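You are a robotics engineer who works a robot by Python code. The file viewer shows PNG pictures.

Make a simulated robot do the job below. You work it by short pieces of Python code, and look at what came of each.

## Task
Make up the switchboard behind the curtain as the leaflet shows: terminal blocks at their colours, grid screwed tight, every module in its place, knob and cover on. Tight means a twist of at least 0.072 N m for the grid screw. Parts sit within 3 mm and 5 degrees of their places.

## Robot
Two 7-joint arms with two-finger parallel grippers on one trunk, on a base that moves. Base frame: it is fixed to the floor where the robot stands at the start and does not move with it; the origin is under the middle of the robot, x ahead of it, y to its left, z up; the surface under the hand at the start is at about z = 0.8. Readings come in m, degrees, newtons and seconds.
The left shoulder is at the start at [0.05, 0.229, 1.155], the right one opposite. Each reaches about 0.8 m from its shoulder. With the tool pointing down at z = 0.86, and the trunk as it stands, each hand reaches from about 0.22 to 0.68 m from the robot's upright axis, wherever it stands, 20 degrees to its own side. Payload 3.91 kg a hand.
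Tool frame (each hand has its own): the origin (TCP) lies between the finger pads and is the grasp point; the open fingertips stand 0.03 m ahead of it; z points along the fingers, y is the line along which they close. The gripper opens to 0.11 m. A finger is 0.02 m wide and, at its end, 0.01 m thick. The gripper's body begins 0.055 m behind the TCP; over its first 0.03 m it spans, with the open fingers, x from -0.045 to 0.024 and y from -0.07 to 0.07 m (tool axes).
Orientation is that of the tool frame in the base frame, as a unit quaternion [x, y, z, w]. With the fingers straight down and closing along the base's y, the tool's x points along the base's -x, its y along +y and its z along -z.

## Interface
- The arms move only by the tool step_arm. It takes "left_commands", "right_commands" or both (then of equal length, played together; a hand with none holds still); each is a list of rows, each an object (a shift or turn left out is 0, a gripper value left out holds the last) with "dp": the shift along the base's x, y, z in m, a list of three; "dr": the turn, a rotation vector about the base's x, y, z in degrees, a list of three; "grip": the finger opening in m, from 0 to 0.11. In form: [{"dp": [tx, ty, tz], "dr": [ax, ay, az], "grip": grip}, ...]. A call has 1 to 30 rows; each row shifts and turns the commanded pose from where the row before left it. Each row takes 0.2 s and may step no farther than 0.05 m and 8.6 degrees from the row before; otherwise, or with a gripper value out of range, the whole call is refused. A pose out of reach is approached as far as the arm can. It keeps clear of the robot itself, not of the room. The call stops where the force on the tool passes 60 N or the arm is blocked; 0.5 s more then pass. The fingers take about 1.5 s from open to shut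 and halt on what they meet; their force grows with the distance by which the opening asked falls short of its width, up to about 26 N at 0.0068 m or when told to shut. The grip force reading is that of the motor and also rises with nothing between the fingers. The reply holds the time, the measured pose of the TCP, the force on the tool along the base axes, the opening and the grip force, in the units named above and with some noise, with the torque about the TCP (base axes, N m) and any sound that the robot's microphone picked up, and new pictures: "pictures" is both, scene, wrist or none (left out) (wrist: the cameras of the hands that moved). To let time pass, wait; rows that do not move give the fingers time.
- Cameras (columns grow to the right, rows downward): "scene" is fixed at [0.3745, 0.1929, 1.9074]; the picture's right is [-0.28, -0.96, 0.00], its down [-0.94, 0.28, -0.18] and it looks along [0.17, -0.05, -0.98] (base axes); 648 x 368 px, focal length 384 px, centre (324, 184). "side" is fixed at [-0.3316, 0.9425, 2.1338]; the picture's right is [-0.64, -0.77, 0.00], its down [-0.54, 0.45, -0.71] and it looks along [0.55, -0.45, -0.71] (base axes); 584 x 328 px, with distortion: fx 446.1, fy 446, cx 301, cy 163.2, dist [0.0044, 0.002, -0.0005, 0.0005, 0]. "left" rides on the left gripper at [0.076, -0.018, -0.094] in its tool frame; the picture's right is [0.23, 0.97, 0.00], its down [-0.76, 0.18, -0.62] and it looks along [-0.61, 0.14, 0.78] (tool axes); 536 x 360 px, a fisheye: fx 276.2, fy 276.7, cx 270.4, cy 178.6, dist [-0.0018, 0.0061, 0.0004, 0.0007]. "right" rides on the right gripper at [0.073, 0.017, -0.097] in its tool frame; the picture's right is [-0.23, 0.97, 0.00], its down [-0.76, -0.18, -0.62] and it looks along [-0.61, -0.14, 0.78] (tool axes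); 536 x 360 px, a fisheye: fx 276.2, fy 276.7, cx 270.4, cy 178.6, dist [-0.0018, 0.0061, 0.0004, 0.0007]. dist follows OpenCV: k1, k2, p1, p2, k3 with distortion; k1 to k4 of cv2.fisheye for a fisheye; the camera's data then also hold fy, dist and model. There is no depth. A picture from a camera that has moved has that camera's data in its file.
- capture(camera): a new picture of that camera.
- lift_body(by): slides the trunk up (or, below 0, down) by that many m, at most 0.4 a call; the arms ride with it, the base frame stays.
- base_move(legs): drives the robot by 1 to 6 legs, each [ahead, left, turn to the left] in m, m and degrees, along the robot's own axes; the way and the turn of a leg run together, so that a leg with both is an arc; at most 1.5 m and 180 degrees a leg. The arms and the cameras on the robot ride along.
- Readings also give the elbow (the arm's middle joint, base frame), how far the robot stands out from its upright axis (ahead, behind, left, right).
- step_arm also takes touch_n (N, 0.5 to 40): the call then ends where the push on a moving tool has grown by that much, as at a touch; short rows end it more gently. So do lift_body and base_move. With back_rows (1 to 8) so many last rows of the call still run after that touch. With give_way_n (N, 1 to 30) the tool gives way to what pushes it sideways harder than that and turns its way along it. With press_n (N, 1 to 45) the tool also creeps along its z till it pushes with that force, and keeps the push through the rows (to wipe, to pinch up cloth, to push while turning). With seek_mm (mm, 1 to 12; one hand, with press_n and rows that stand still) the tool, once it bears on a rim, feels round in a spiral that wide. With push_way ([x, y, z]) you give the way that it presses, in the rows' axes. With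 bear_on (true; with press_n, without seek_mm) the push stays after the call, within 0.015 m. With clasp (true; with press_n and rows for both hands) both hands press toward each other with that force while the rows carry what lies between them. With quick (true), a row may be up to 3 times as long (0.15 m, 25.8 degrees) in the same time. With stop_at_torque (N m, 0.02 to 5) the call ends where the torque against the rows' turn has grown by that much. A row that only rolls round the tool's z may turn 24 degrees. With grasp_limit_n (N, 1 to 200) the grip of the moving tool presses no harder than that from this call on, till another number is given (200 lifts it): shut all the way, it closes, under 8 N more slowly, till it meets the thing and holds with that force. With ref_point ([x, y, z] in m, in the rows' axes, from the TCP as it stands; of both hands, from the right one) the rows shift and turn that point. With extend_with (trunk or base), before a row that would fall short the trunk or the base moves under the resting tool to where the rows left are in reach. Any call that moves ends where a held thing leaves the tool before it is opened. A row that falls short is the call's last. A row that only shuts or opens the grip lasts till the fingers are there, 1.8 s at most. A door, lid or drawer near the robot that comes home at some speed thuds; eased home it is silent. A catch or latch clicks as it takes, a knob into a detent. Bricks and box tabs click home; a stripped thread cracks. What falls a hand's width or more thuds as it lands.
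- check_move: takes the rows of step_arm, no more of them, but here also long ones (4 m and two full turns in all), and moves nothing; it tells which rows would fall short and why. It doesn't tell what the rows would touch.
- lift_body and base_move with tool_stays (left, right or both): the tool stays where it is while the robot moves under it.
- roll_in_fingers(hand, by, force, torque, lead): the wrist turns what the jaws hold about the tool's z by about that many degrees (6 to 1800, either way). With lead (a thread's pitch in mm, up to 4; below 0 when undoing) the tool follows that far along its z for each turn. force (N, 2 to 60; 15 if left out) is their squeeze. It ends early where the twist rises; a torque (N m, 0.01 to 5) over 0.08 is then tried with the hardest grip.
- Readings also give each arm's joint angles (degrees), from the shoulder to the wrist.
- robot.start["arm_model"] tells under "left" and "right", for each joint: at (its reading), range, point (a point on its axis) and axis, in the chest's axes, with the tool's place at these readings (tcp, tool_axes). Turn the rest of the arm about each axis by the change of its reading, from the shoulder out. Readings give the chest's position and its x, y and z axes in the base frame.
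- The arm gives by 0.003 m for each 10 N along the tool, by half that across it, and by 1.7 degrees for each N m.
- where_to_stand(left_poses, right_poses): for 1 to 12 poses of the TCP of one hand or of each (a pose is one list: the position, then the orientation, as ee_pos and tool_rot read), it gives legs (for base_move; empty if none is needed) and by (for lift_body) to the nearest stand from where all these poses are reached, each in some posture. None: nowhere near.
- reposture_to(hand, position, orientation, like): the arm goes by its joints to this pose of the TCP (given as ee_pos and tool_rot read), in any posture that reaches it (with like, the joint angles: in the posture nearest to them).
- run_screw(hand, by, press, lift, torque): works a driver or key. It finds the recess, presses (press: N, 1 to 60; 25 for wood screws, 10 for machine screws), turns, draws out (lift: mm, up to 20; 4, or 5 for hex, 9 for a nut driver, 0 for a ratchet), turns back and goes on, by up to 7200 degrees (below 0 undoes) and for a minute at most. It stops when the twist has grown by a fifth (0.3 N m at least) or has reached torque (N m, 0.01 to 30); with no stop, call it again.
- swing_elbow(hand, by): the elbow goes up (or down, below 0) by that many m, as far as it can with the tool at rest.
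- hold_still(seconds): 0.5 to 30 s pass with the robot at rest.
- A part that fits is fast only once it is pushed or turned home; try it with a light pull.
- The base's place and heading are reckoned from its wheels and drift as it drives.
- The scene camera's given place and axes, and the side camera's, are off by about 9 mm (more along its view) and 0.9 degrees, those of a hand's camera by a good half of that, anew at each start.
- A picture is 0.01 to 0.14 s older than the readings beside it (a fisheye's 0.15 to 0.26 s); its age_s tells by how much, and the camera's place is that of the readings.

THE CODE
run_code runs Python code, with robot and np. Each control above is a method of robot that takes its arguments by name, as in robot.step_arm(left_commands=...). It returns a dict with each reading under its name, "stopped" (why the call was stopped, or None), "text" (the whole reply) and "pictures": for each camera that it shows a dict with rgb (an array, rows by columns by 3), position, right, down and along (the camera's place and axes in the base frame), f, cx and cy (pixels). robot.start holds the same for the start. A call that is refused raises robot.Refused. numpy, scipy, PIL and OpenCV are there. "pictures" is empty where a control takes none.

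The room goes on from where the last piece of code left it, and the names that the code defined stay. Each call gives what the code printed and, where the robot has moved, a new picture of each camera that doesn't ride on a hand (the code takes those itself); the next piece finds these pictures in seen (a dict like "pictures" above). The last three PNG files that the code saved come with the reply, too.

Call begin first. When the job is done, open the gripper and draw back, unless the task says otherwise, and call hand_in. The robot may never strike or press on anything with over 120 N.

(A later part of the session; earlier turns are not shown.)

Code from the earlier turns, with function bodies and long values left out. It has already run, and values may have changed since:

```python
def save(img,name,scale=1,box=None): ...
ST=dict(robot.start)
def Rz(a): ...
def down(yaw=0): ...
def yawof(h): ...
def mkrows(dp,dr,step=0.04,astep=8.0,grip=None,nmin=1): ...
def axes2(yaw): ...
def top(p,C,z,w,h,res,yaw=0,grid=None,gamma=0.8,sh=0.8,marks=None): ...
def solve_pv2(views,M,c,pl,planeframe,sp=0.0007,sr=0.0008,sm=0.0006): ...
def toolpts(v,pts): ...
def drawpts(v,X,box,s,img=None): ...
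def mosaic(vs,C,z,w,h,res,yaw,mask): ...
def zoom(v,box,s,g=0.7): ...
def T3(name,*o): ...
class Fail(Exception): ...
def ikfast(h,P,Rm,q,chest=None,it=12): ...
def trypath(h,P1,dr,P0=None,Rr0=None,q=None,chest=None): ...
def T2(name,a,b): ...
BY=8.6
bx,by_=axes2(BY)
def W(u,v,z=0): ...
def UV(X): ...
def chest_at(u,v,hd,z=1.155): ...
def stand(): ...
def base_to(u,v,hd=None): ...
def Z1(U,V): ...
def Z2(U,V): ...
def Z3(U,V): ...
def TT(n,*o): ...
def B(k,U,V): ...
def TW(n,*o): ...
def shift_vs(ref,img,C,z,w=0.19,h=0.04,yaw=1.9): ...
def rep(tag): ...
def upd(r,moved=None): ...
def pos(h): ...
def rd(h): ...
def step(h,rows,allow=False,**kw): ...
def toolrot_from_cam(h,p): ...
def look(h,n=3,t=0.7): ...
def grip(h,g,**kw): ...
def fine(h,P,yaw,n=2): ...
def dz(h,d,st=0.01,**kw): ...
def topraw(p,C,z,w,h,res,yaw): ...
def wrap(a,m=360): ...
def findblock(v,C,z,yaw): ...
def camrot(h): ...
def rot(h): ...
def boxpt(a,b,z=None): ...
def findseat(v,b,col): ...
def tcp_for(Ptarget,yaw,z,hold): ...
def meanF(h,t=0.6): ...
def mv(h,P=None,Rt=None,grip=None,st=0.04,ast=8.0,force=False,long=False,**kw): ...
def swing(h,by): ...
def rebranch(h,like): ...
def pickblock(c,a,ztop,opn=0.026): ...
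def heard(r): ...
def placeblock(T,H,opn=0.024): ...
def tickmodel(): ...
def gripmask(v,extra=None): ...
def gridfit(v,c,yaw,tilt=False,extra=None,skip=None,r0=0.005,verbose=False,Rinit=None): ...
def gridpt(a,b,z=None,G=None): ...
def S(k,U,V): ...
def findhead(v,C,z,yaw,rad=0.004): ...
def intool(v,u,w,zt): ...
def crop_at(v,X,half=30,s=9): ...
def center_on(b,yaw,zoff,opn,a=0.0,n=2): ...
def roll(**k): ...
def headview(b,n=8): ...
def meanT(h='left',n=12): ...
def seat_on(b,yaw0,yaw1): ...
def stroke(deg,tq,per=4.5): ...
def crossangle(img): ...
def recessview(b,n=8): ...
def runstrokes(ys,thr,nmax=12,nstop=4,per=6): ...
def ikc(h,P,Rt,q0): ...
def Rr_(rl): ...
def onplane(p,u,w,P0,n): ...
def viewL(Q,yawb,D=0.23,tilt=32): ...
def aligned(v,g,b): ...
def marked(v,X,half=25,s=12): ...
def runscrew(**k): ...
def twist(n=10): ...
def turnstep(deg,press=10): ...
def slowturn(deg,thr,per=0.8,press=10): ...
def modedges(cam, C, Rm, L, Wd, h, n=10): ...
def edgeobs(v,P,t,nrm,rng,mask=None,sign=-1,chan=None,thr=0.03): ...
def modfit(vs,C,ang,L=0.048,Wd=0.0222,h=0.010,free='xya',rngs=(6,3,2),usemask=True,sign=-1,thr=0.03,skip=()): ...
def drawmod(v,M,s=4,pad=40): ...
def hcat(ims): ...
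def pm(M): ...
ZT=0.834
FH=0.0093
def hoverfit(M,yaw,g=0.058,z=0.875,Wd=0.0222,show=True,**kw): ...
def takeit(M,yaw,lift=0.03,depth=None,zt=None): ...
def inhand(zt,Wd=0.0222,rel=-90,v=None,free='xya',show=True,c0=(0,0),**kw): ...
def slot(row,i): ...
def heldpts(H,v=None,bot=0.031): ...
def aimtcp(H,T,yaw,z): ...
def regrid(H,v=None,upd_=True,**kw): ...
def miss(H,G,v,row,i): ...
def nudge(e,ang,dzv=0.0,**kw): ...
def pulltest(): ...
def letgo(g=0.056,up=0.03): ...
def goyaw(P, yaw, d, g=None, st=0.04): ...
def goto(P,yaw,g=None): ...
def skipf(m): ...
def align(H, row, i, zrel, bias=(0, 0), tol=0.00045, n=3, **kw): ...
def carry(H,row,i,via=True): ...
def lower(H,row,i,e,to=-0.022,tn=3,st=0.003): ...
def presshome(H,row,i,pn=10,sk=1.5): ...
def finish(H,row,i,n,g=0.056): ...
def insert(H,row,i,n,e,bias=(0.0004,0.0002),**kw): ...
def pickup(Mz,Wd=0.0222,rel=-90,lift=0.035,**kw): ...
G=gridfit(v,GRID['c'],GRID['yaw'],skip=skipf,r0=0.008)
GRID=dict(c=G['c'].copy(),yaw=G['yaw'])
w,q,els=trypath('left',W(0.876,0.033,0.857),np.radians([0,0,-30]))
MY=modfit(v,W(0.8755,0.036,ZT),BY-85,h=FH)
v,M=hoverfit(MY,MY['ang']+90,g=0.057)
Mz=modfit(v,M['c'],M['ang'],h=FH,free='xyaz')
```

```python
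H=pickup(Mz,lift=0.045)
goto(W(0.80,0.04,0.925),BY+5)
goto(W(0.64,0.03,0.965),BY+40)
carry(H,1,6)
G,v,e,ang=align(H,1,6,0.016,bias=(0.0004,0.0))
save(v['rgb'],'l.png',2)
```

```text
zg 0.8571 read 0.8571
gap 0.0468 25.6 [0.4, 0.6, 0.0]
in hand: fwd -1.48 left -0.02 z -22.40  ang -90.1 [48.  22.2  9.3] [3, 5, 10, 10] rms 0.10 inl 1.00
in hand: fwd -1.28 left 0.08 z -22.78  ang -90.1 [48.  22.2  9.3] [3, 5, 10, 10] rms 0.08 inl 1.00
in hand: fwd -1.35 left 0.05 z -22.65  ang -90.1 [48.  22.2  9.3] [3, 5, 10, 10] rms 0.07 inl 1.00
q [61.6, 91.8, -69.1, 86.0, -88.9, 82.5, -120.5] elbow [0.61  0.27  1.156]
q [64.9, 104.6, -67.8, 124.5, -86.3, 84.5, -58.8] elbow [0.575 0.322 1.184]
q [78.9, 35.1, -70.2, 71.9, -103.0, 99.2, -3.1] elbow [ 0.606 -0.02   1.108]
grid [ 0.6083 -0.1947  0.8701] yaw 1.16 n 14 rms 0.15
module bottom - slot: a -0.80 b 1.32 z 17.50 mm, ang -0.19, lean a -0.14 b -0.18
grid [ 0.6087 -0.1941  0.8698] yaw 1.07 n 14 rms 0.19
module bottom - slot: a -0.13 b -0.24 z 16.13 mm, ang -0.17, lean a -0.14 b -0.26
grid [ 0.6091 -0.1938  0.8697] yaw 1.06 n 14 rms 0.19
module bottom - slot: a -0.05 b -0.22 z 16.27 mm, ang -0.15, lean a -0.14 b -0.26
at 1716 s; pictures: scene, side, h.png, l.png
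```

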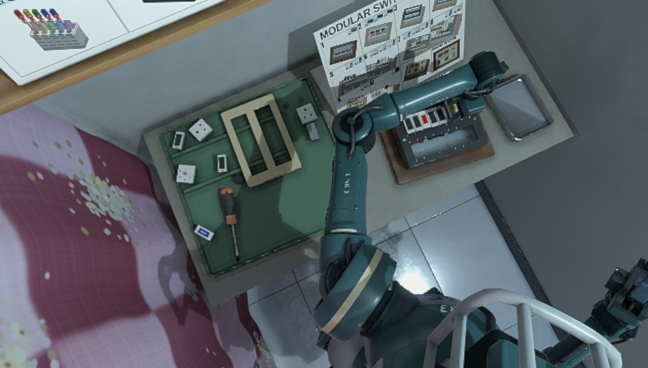

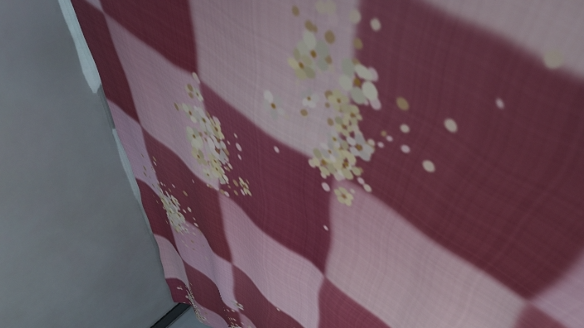

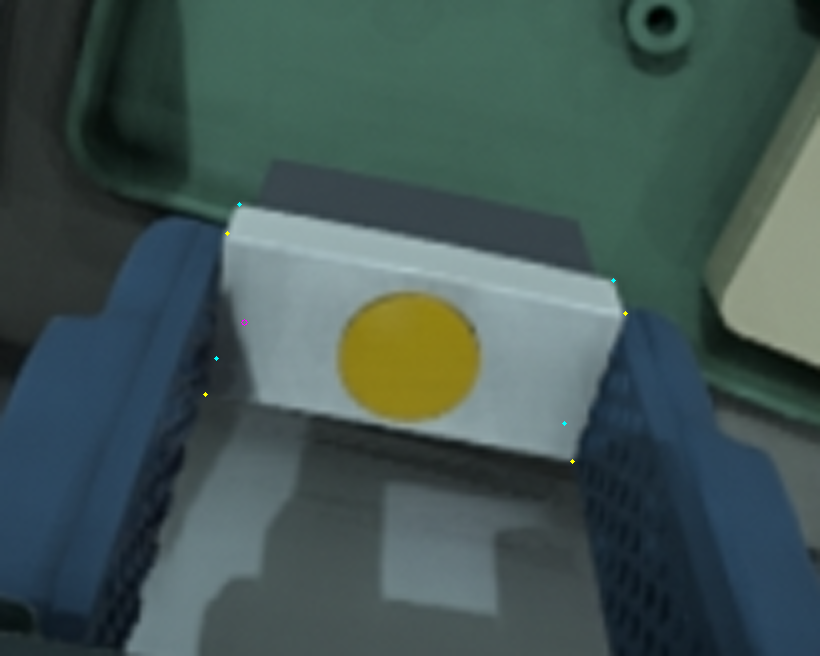

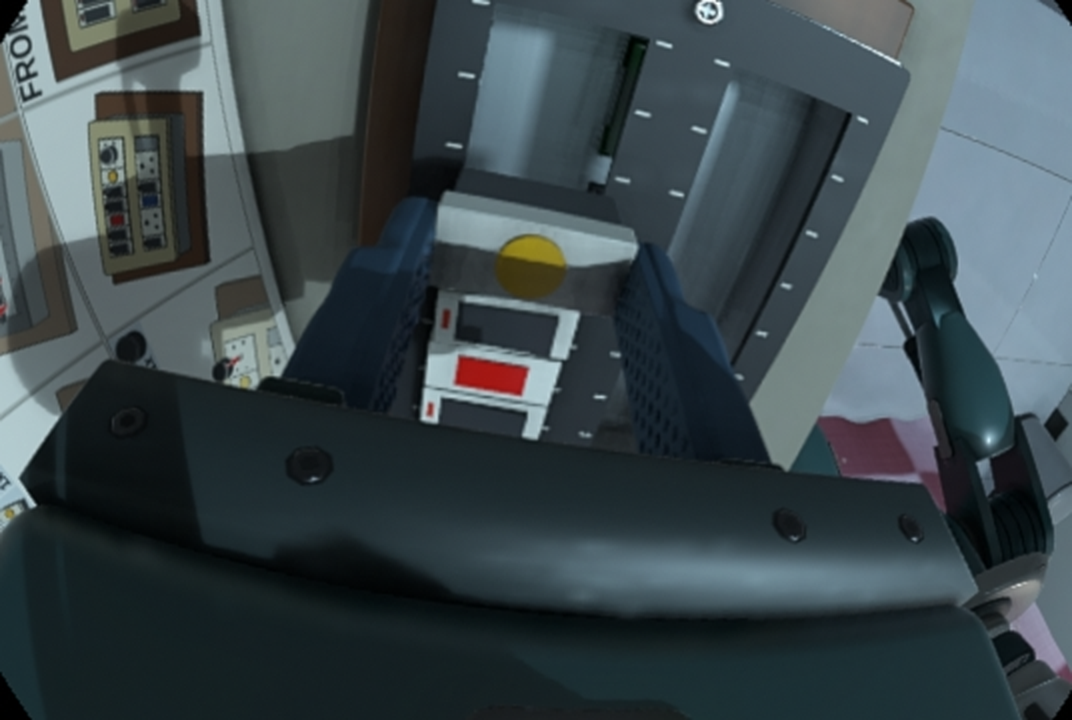

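```python
def insert(H,row,i,n,e,bias=(0.0004,0.0003),pn=13,g=0.056,**kw):
    d,r=lower(H,row,i,e,to=0.003)
    if r['stopped']: raise Fail('touched early')
    G,v,e,ang=align(H,row,i,0.003,bias=bias,n=2,tol=0.0006,**kw)
    d,r=lower(H,row,i,e)
    G,v=regrid(H,skip=skipf,**kw); e,ang=miss(H,G,v,row,i); save(v['rgb'][0:220,130:420],'c.png',3)
    if -e[2]>-0.005 or np.hypot(*e[:2])>0.0016: raise Fail('not in the slot')
    s=presshome(H,row,i,pn=pn,sk=1.0)
    G,v=regrid(H,skip=skipf,**kw); e,ang=miss(H,G,v,row,i); save(v['rgb'][0:220,130:420],'c.png',3)
    if not s: raise Fail('no snap')
    return finish(H,row,i,n,g)
v=insert(H,1,6,6,e)
```

```text
bottom rel grid top mm 2.5 [-0.4, 0.2, -0.9] []
grid [ 0.6086 -0.1938  0.8696] yaw 1.07 n 11 rms 0.13
module bottom - slot: a 0.09 b -0.35 z 2.54 mm, ang -0.13, lean a -0.06 b -0.22
grid [ 0.6084 -0.1943  0.8695] yaw 1.23 n 11 rms 0.17
module bottom - slot: a 0.43 b 0.62 z 2.51 mm, ang -0.13, lean a -0.07 b -0.14
  >> stopped in row 6 (left hand): the force on the tool changed by as much as was asked; the commanded pose now lies on the row's line, as far along as the tool got
bottom rel grid top mm -10.1 [0.1, 0.1, -3.4] []
grid [ 0.6074 -0.194   0.8693] yaw 1.20 n 11 rms 0.18
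module bottom - slot: a 0.65 b 0.84 z -9.61 mm, ang -0.16, lean a -0.00 b -0.26
  >> the left tool went since the first touch: [0.0, 0.0002, -0.001]
sank -3.4 [-0.9, 2.5, 7.9] [] took 17.1
grid [ 0.6078 -0.1948  0.8698] yaw 1.06 n 11 rms 0.13
module bottom - slot: a 0.51 b 0.73 z -13.59 mm, ang 1.41, lean a 0.26 b 0.04
Traceback (most recent call last):
  File "code169", line 12, in <module>
    v=insert(H,1,6,6,e)
  File "code169", line 10, in insert
    if not s: raise Fail('no snap')
              ^^^^^^^^^^^^^^^^^^^^^
Fail: no snap
at 1740 s; pictures: scene, side, c.png
```

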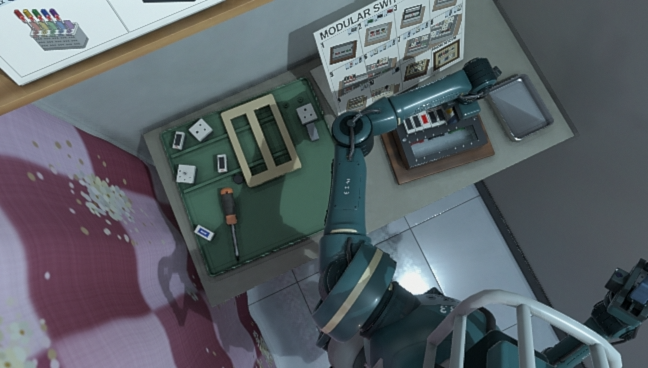

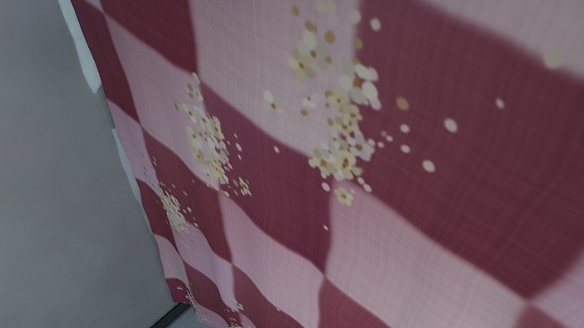

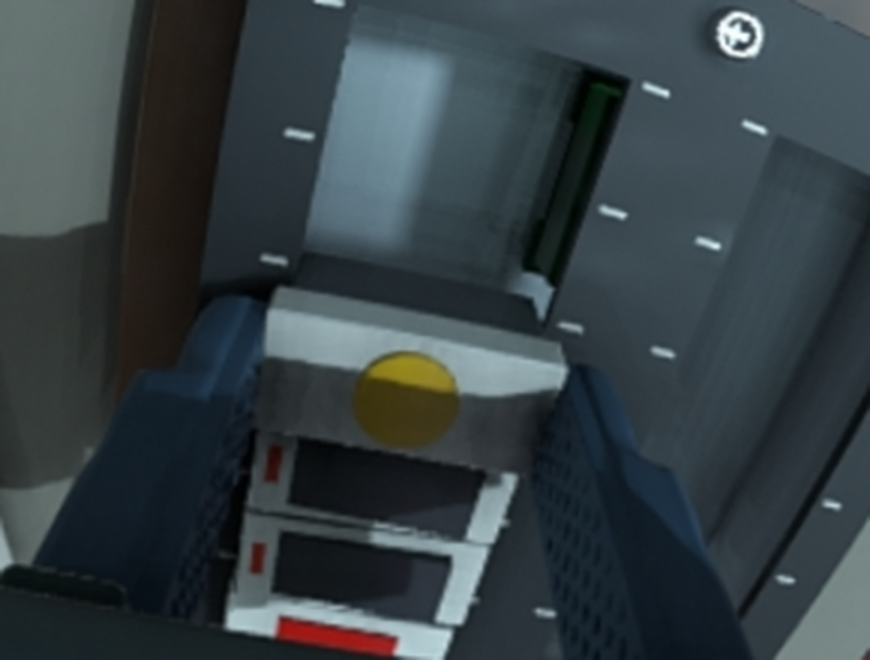

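```python
print(ST['left_contact_force'],ST['left_wrist_torque'])
step('left',[{'dp':[0,0,0.0012]},{'dp':[0,0,0.0012]}],allow=True); print(ST['left_contact_force'])
grip('left',0.055); print(ST['left_contact_force'])
yaw=GRID['yaw']+90; P=pos('left')-0.0028*axes2(GRID['yaw'])[1]
mv('left',P,yaw,touch_n=3)
v=look('left',3); save(v['rgb'][0:220,130:420],'c.png',3)
Hn,_=inhand(0.0225,v=v,free='xyaz',show=True,c0=(0.001,0))
```

```text
[-1.2, 2.5, 7.8] [0.18, 0.22, -0.21]
[-0.9, 3.3, 5.8]
[-0.5, 0.1, -0.2]
in hand: fwd 1.56 left 3.11 z -18.37  ang -87.2 [48.  22.2  9.3] [5, 3, 9, 10] rms 0.11 inl 0.89
at 1743 s; pictures: scene, side, c.png, h.png
```

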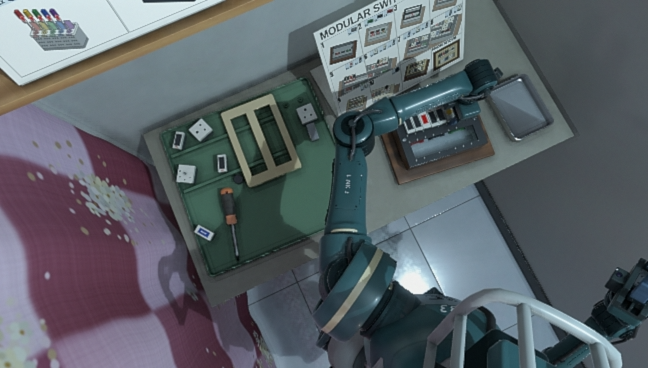

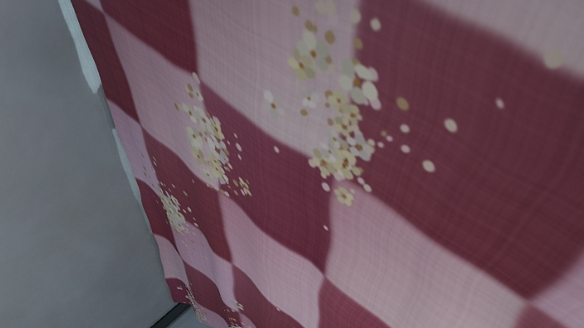

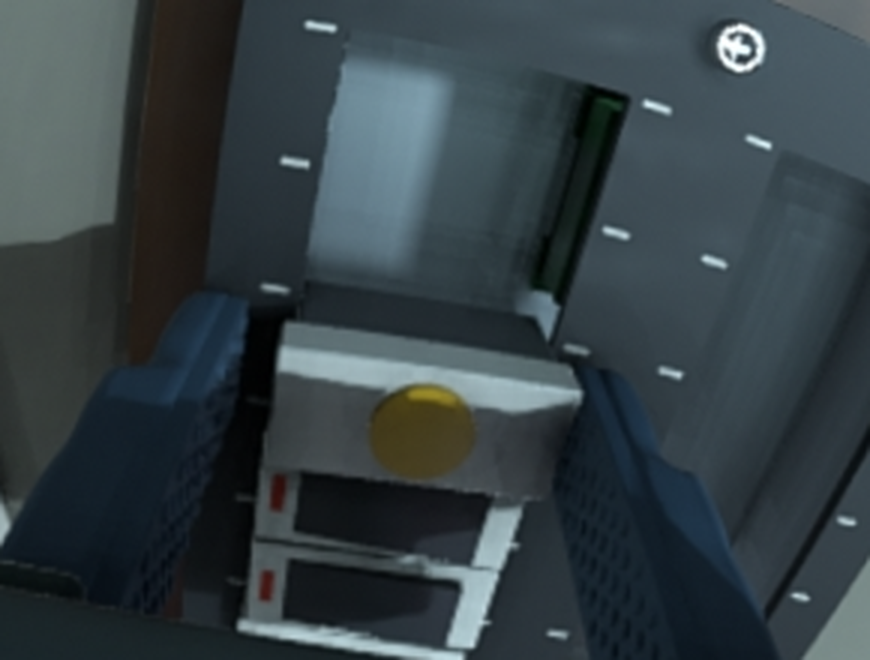

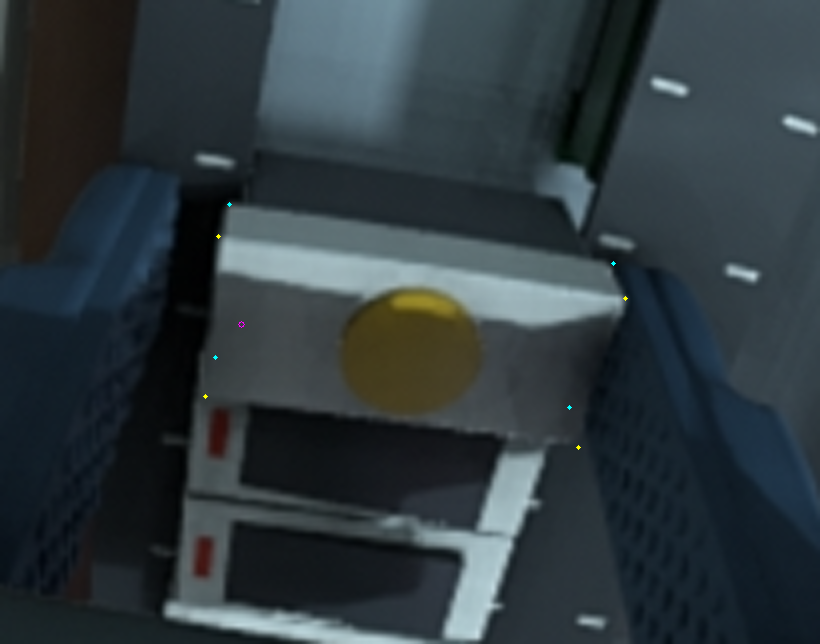

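```python
def recentre(Hn,v,want=(0.0008,0,-0.0224),rel=-90):
    B=v['rot']*down(0).inv(); d=B.apply(Hn['c']-np.array(want))
    Rt=down(yawof('left')+Hn['ang']-rel)
    dr=np.degrees((Rt*rot('left').inv()).as_rotvec())
    step('left',mkrows(d,dr,0.003,2),touch_n=3)
for k in range(2):
    recentre(Hn,v)
    v=look('left',3); Hn,_=inhand(0.0224,v=v,free='xyaz',show=True,c0=(0.0008,0))
    if np.linalg.norm(Hn['c']-[0.0008,0,-0.0224])<0.0009 and abs(Hn['ang']+90)<0.6: break
print(yawof('left'),rot('left').apply([0,0,1]))
```

```text
in hand: fwd 0.76 left -0.23 z -22.89  ang -88.4 [48.  22.2  9.3] [3, 4, 9, 10] rms 0.18 inl 0.88
in hand: fwd 0.62 left -0.26 z -21.57  ang -90.3 [48.  22.2  9.3] [4, 4, 9, 10] rms 0.19 inl 0.93
95.23259600861313 [ 0.0052 -0.0009 -1.    ]
at 1746 s; pictures: scene, side, h.png
```

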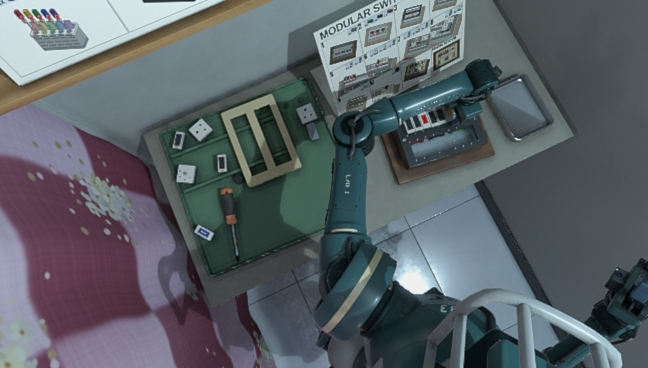

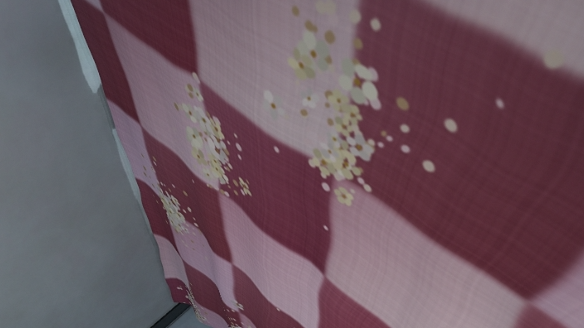

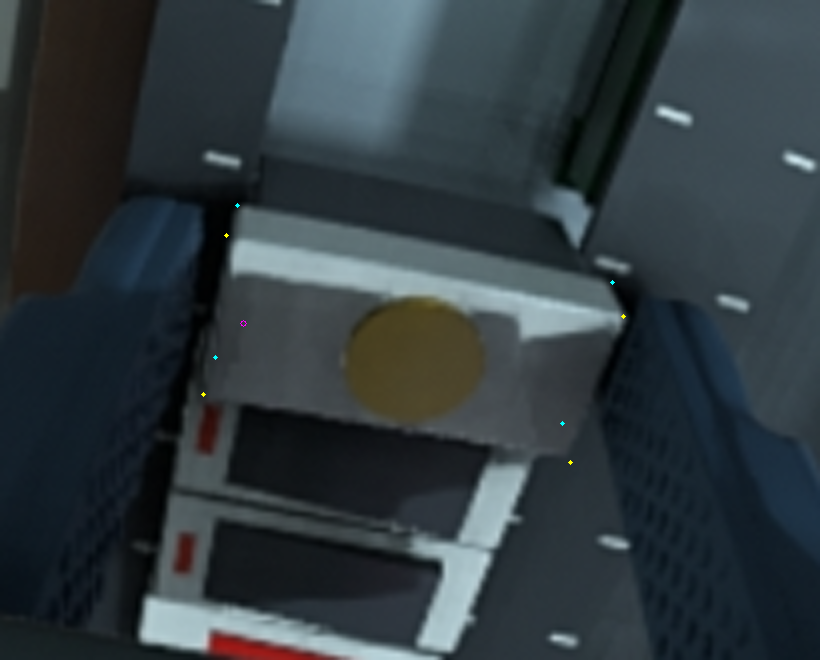

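```python
def overslot(row,i,zrel,ab=(0.0005,0.0),n=3,tol=0.0005):
    for k in range(n):
        v=look('left',3); ex=heldpts(dict(c=np.array([0,0,-0.0224]),ang=-90,L=0.05,W=0.024))
        G=gridfit(v,GRID['c'],GRID['yaw'],extra=ex,skip=skipf,r0=0.004)
        T=gridpt(0.036*row+ab[0],0.09-(i-0.5)*0.0225+ab[1],G=G)+[0,0,zrel]; d=T-v['tcp']
        dr=np.degrees((down(G['yaw']+90)*v['rot'].inv()).as_rotvec())
        print('d',(Rz(-G['yaw']).apply(d)*1000).round(2),'dr',dr.round(2),G['n'],round(G['rms'],2))
        if (np.linalg.norm(d)<tol*1.5 and np.linalg.norm(dr)<0.5) or k==n-1: break
        step('left',mkrows(d,dr,0.003,2),touch_n=3)
    return v,G
v,G=overslot(1,6,0.0174+0.0224)
Hn,_=inhand(0.0224,v=v,free='xyaz',show=True,c0=(0.0008,0))
Hn,_=inhand(0.0224,v=v,free='xyzpq',show=False,c0=(0.0008,0)); print(Hn['tilt'])
```

```text
d [ 2.53  0.43 -0.51] dr [ 0.07  0.29 -4.03] 9 0.18
d [ 0.96 -0.84 -0.26] dr [ 0.   -0.28 -0.16] 11 0.11
d [-0.44  0.76 -0.38] dr [ 0.    0.2  -0.15] 11 0.14
in hand: fwd 1.22 left 0.74 z -21.92  ang -86.0 [48.  22.2  9.3] [2, 1, 10, 10] rms 0.18 inl 0.96
in hand: fwd 1.12 left 1.98 z -22.61  ang -90.0 [48.  22.2  9.3] [1, 1, 10, 10] rms 0.09 inl 1.00
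[ 4.0166 -7.8438]
at 1749 s; pictures: scene, side, h.png
```

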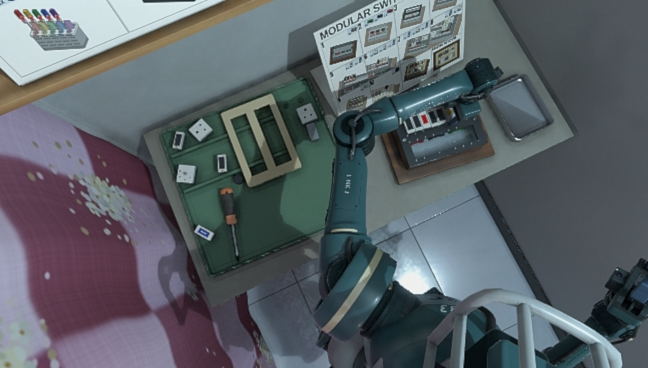

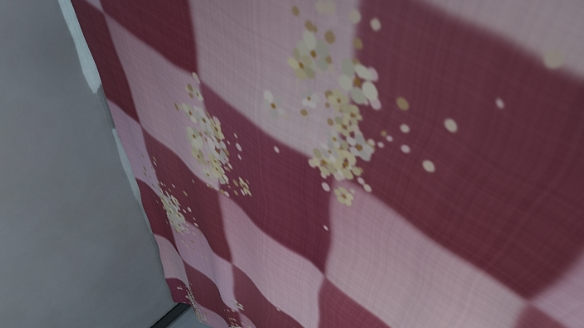

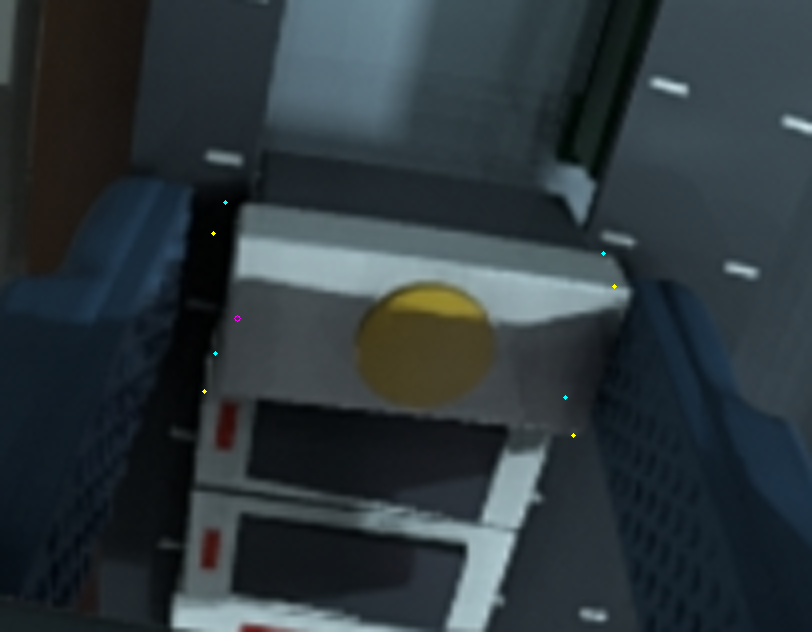

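```python
grip('left',0,grasp_limit_n=6); print(ST['left_finger_gap'],ST['left_gripper_force'],ST['left_contact_force'],ST['left_wrist_torque'])
v=look('left',3); Hn,_=inhand(0.0224,v=v,free='xyzpq',show=True,c0=(0.0008,0)); print(Hn['tilt'])
```

```text
0.0477 4.7 [-0.6, 0.4, 0.9] [-0.02, 0.04, -0.01]
in hand: fwd 0.82 left -0.14 z -21.53  ang -90.0 [48.  22.2  9.3] [4, 4, 8, 10] rms 0.15 inl 1.00
[-0.2061 -0.6197]
at 1751 s; pictures: scene, side, h.png
```

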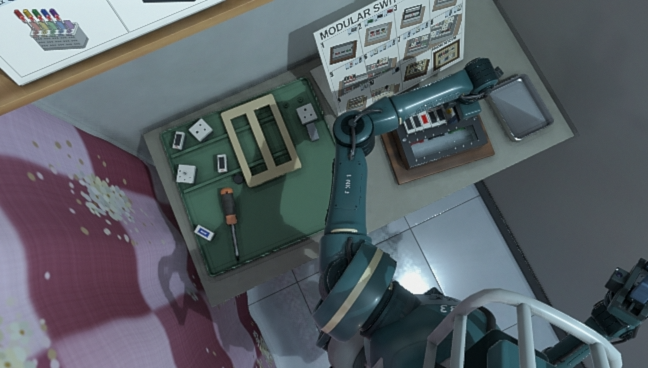

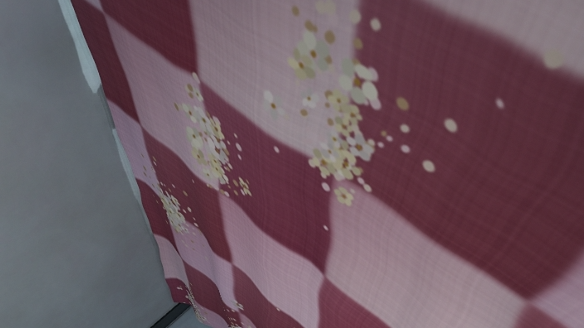

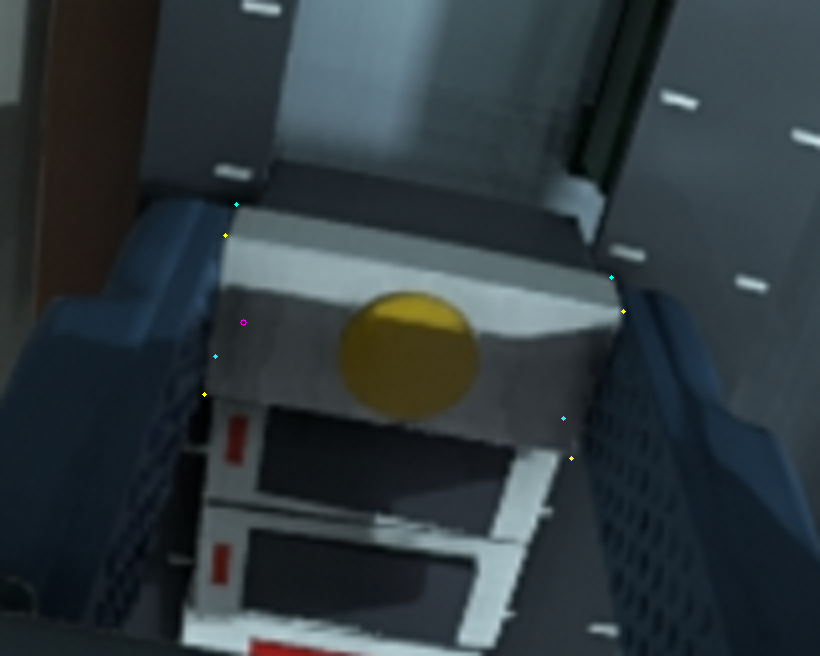

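```python
grip('left',0,grasp_limit_n=200); print(ST['left_finger_gap'],ST['left_gripper_force'],ST['left_contact_force'])
H,v=inhand(0.0217,show=False,c0=(0.0008,0))
G,v=regrid(H,v,skip=skipf); e,ang=miss(H,G,v,1,6)
s=presshome(H,1,6,pn=13,sk=1.0)
G,v=regrid(H,skip=skipf); e,ang=miss(H,G,v,1,6); save(v['rgb'][0:220,130:420],'c.png',3)
if s: v=finish(H,1,6,6)
```

```text
0.0467 23.9 [-0.1, 1.1, -0.1]
in hand: fwd 0.89 left -0.10 z -21.70  ang -89.6 [48.  22.2  9.3] [3, 3, 8, 10] rms 0.10 inl 0.96
grid [ 0.608  -0.1943  0.8694] yaw 1.13 n 12 rms 0.15
module bottom - slot: a 0.84 b 0.28 z -12.36 mm, ang 0.53, lean a -0.10 b -0.02
  >> the left tool went since the first touch: [0.0001, -0.0002, -0.0065]
  >> heard: snap
  >> stopped in row 3 (left hand): it sank and bears again, or is held from two sides; the commanded pose is now the measured one
sank -8.0 [-1.4, 1.3, 0.1] ['heard: snap'] took 10.4
grid [ 0.6078 -0.1955  0.8696] yaw 1.16 n 11 rms 0.14
module bottom - slot: a 0.71 b 0.34 z -20.62 mm, ang 0.76, lean a 0.07 b -0.31
  >> stopped in row 3 (left hand): the force on the tool changed by as much as was asked; the commanded pose now lies on the row's line, as far along as the tool got
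pull: rose 0.0 mm, stopped True []
at 1768 s; pictures: scene, side, c.png, l.png
```

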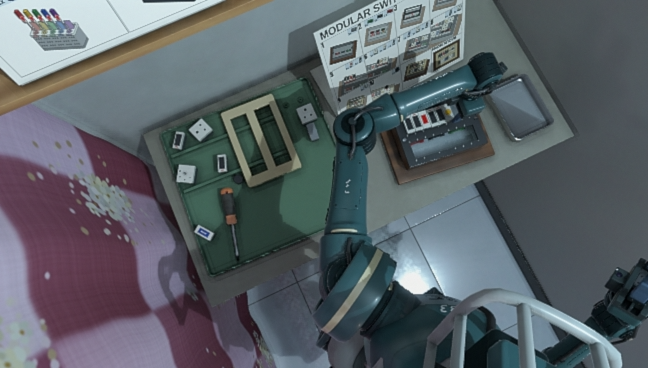

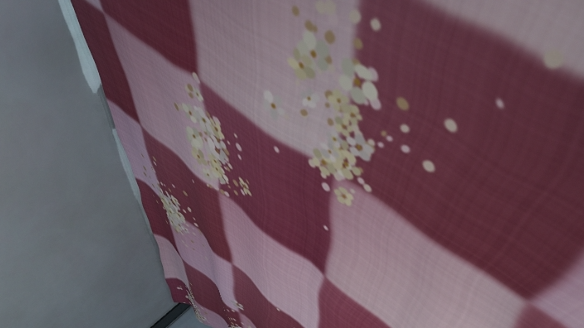

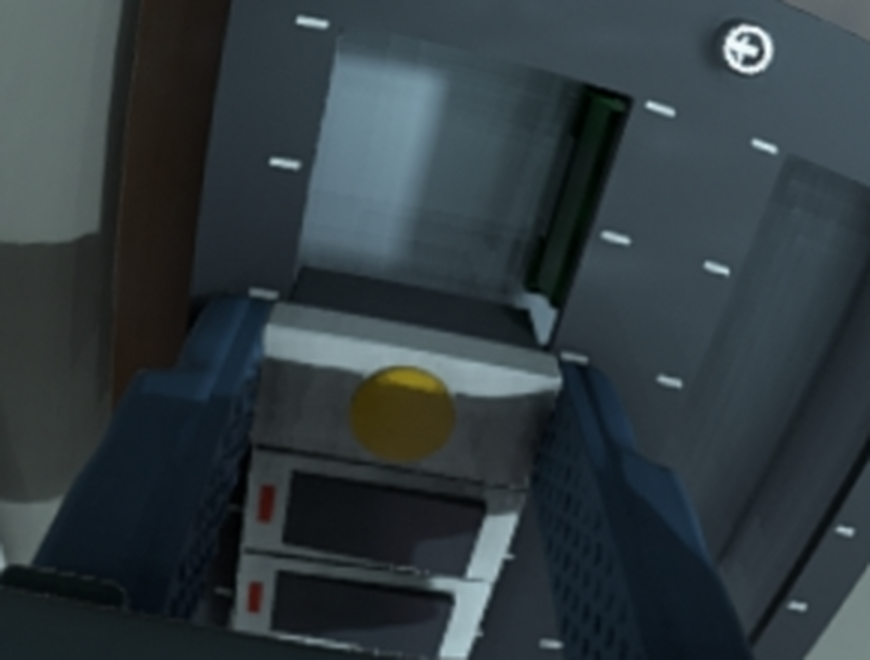

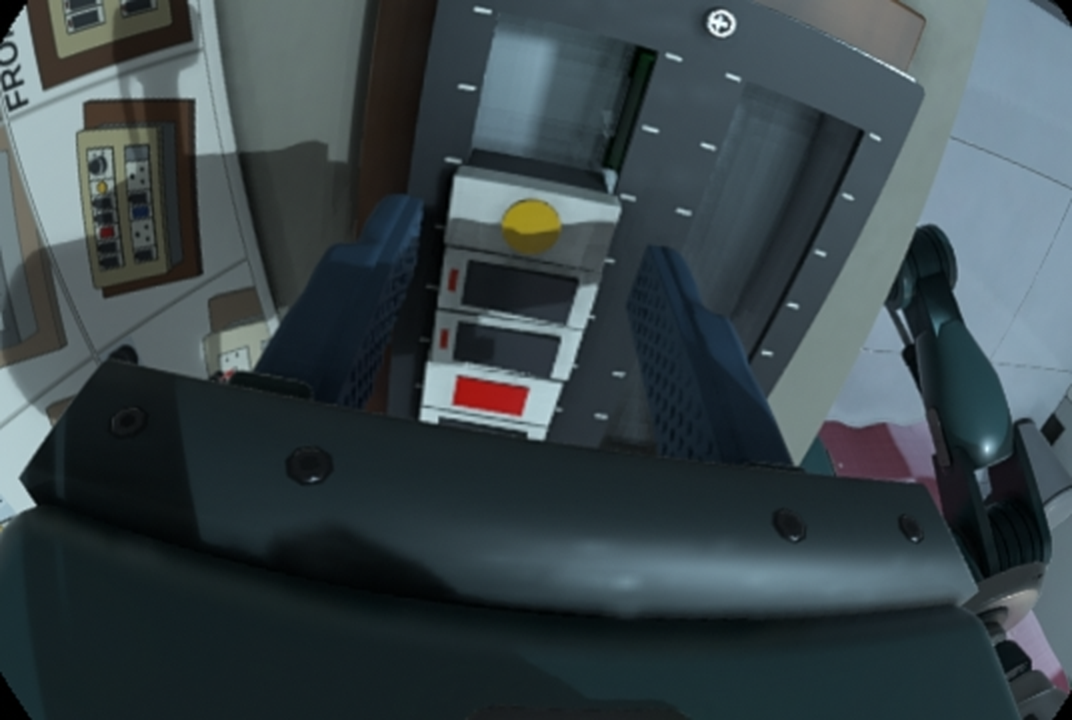

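```python
mv('left',[*pos('left')[:2],0.97],None)
goto(W(0.65,0.05,0.97),BY+90,0.058)
goto(W(0.74,0.36,0.93),BY+70)
vB=look('left',3); save(vB['rgb'],'l.png',2)
save(top(vB,W(0.79,0.36,0),ZT,0.2,0.24,0.00025,BY,grid=0.02),'t.png')
```

```text
q [67.2, 108.1, -70.8, 123.4, -85.5, 83.9, -13.5] elbow [0.563 0.335 1.189]
q [73.6, 131.8, -95.3, 87.2, -77.8, 73.4, -96.9] elbow [0.456 0.41  1.204]
at 1776 s; pictures: scene, side, l.png, t.png
```

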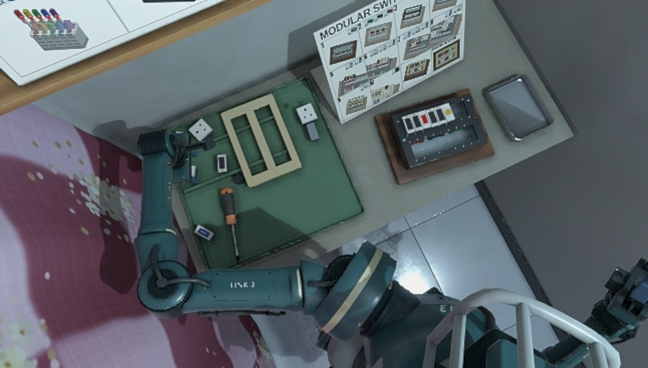

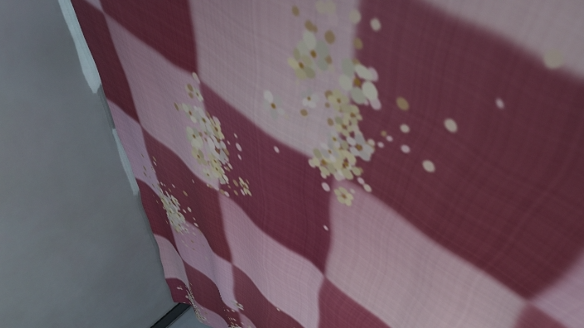

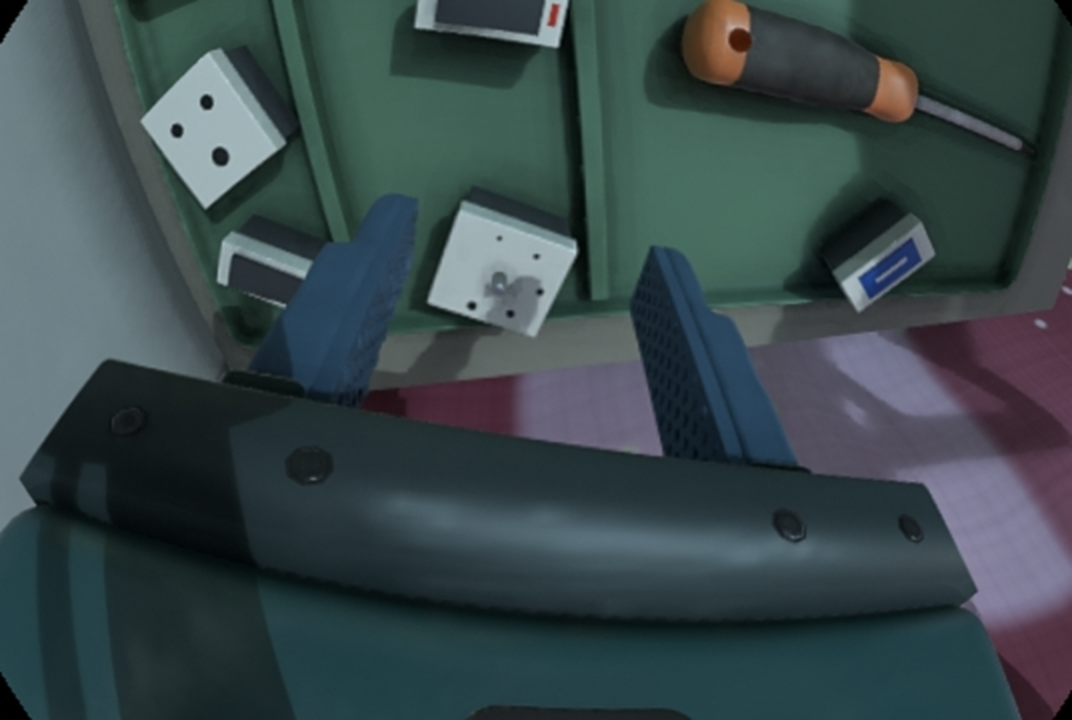

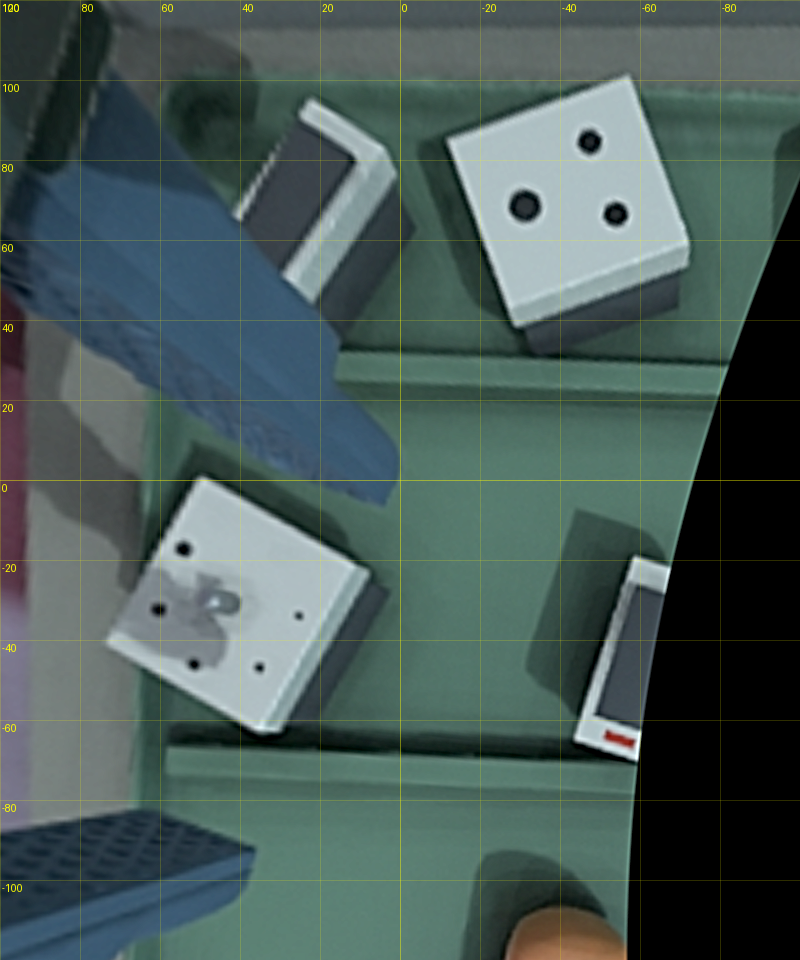

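```python
MG=modfit(vB,W(0.759,0.402,ZT),BY+150,Wd=0.0447,h=FH); pm(MG)
MG2=modfit(vB,MG['c'],MG['ang'],Wd=0.0447,h=FH,free='xyaLW'); pm(MG2)
MS1=modfit(vB,W(0.862,0.318,ZT),BY+108,Wd=0.0447,h=FH); pm(MS1)
goto(W(0.74,0.37,0.92),BY+160)
goto([*MG['c'][:2],0.90],MG['ang']+90,0.058)
v,M=hoverfit(MG,MG['ang']+90,g=0.058,z=0.878,Wd=0.0447)
Mz=modfit(v,M['c'],M['ang'],h=FH,Wd=0.0447,free='xyaz'); pm(Mz); save(v['rgb'],'l.png',2)
Mz2=modfit(v,M['c'],M['ang'],h=FH,Wd=0.0447,free='xyazW'); pm(Mz2)
```

```text
UV [0.7589 0.4024 0.834 ] ang(bench) 150.2 LWh [48.  44.7  9.3] [10, 10, 10, 10] rms 0.20 inl 1.00
UV [0.7589 0.4024 0.834 ] ang(bench) 150.1 LWh [48.5 44.9  9.3] [10, 10, 10, 10] rms 0.08 inl 1.00
UV [0.862  0.3178 0.834 ] ang(bench) 109.7 LWh [48.  44.7  9.3] [10, 10, 10, 10] rms 0.20 inl 1.00
q [66.8, 131.0, -98.2, 86.2, -72.0, 65.5, -9.7] elbow [0.465 0.401 1.226]
q [60.9, 125.1, -102.9, 74.0, -60.4, 61.3, 59.5] elbow [0.493 0.383 1.224]
UV [0.7583 0.4021 0.834 ] ang(bench) 150.0 LWh [48.  44.7  9.3] [10, 10, 10, 10] rms 0.26 inl 1.00
offset in tool mm [-0.1 -0.8 43.9] yaw 90.1 q [62.1, 123.4, -106.8, 73.7, -60.3, 57.9, 59.6]
UV [0.7584 0.4026 0.8351] ang(bench) 150.0 LWh [48.  44.7  9.3] [10, 10, 10, 10] rms 0.08 inl 1.00
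Traceback (most recent call last):
  File "code176", line 8, in <module>
    Mz2=modfit(v,M['c'],M['ang'],h=FH,Wd=0.0447,free='xyazW'); pm(Mz2)
  File "code132", line 43, in modfit
    x0=np.array([par[c] for c in free]); s=least_squares(f,x0,loss='cauchy',f_scale=0.4,x_scale=[0.03 if c in 'apq' else 0.001 for c in free]); par.update(zip(free,s.x))
                                           ~~~~~~~~~~~~~^^^^^^^^^^^^^^^^^^^^^^^^^^^^^^^^^^^^^^^^^^^^^^^^^^^^^^^^^^^^^^^^^^^^^^^^^^^^^^^^^^^^^^
  File "code132", line 42, in f
    return np.concatenate([((proj(vs[k],ms[k][e][0][ii])-uv)*N).sum(1) for k,e,ii,uv,N in obs]+[(np.array(x)-x0)*[1 if c in 'apq' else 30 for c in free]])
                                        ~~~~~~~~~~~^^^^
IndexError: index 5 is out of bounds for axis 0 with size 5
at 1786 s; pictures: scene, side, m.png, l.png
```

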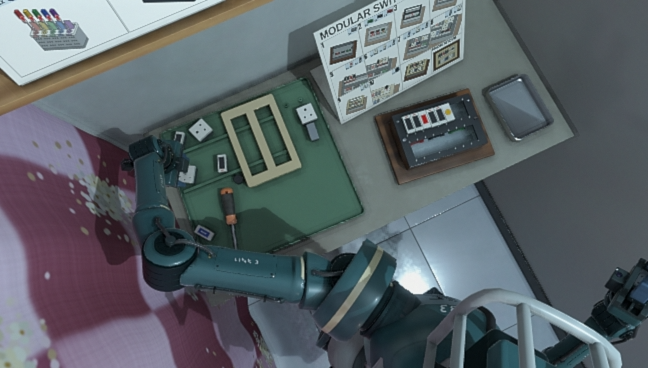

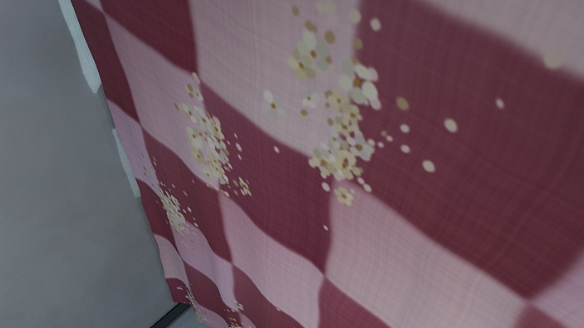

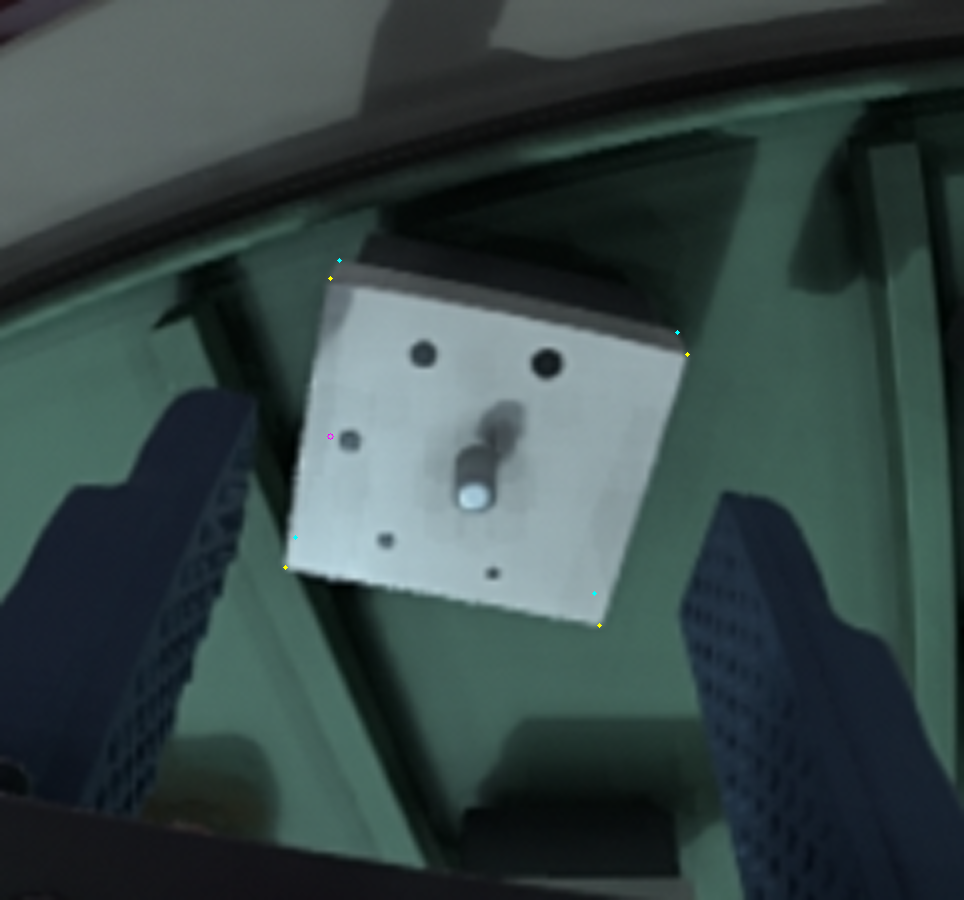

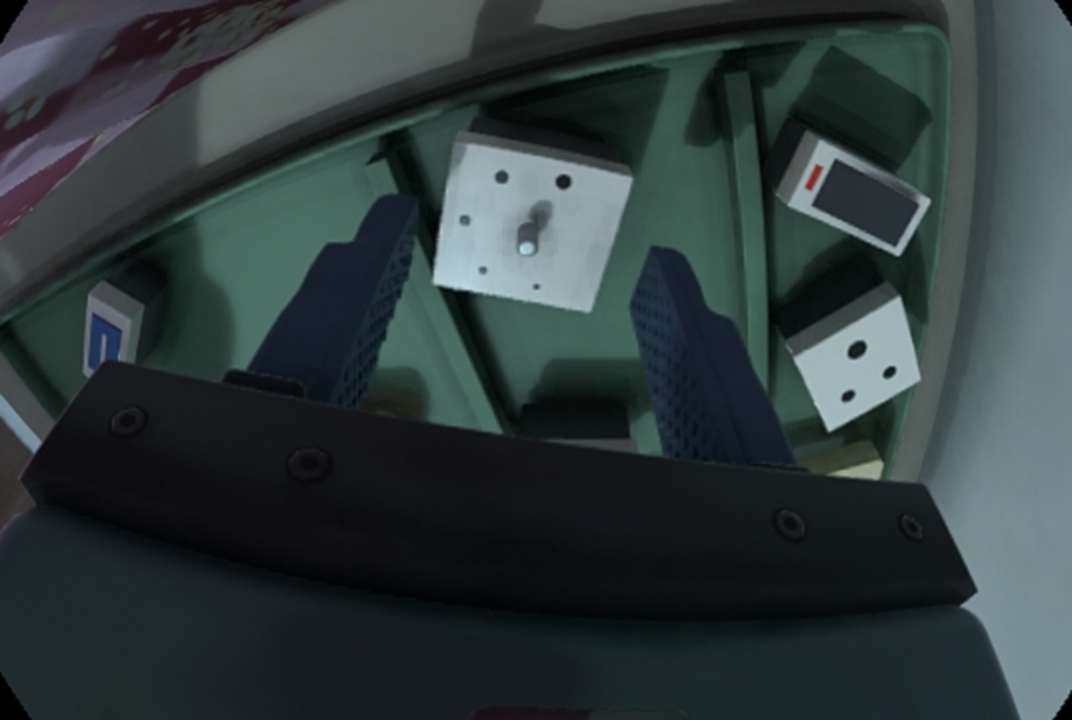

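```python
vG=v
M1=modfit(vG,W(0.86,0.385,ZT),BY+148,h=FH,rngs=(10,5,2)); pm(M1)
H=pickup(Mz,Wd=0.0447,lift=0.04)
mv('left',[*pos('left')[:2],0.925],None)
goto(W(0.70,0.28,0.955),BY+180)
goto(W(0.63,0.03,0.965),BY+110)
carry(H,1,7.5)
G,v,e,ang=align(H,1,7.5,0.016,bias=(0.0004,0.0002))
save(v['rgb'],'l.png',2)
```

```text
UV [0.8586 0.3862 0.834 ] ang(bench) 146.5 LWh [48.  22.2  9.3] [5, 5, 10, 10] rms 0.20 inl 0.80
zg 0.8574 read 0.8568
gap 0.0469 25.6 [0.2, -0.1, -0.1]
in hand: fwd 0.33 left -0.33 z -22.25  ang -89.9 [48.  44.7  9.3] [10, 10, 10, 10] rms 0.20 inl 0.95
in hand: fwd 0.58 left -0.23 z -22.77  ang -89.9 [48.  44.7  9.3] [10, 10, 10, 10] rms 0.12 inl 0.97
in hand: fwd 0.49 left -0.27 z -22.59  ang -89.9 [48.  44.7  9.3] [10, 10, 10, 10] rms 0.10 inl 0.95
q [58.6, 135.7, -86.5, 106.7, -72.8, 66.1, 28.2] elbow [0.446 0.395 1.265]
q [53.0, 106.4, -59.0, 126.5, -85.1, 80.4, 12.7] elbow [0.57  0.321 1.205]
q [79.4, 26.5, -66.9, 59.9, -107.4, 100.6, -7.6] elbow [ 0.58  -0.058  1.103]
grid [ 0.6081 -0.1949  0.869 ] yaw 1.17 n 6 rms 0.13
module bottom - slot: a -0.50 b 1.09 z 20.16 mm, ang 0.18, lean a -0.27 b -0.10
grid [ 0.6085 -0.1944  0.8695] yaw 1.22 n 6 rms 0.13
module bottom - slot: a 0.09 b -0.30 z 15.67 mm, ang 0.16, lean a -0.33 b -0.04
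grid [ 0.6079 -0.1944  0.8697] yaw 1.16 n 7 rms 0.15
module bottom - slot: a 0.68 b 0.76 z 15.54 mm, ang 0.20, lean a -0.26 b -0.15
at 1805 s; pictures: scene, side, h.png, l.png
```

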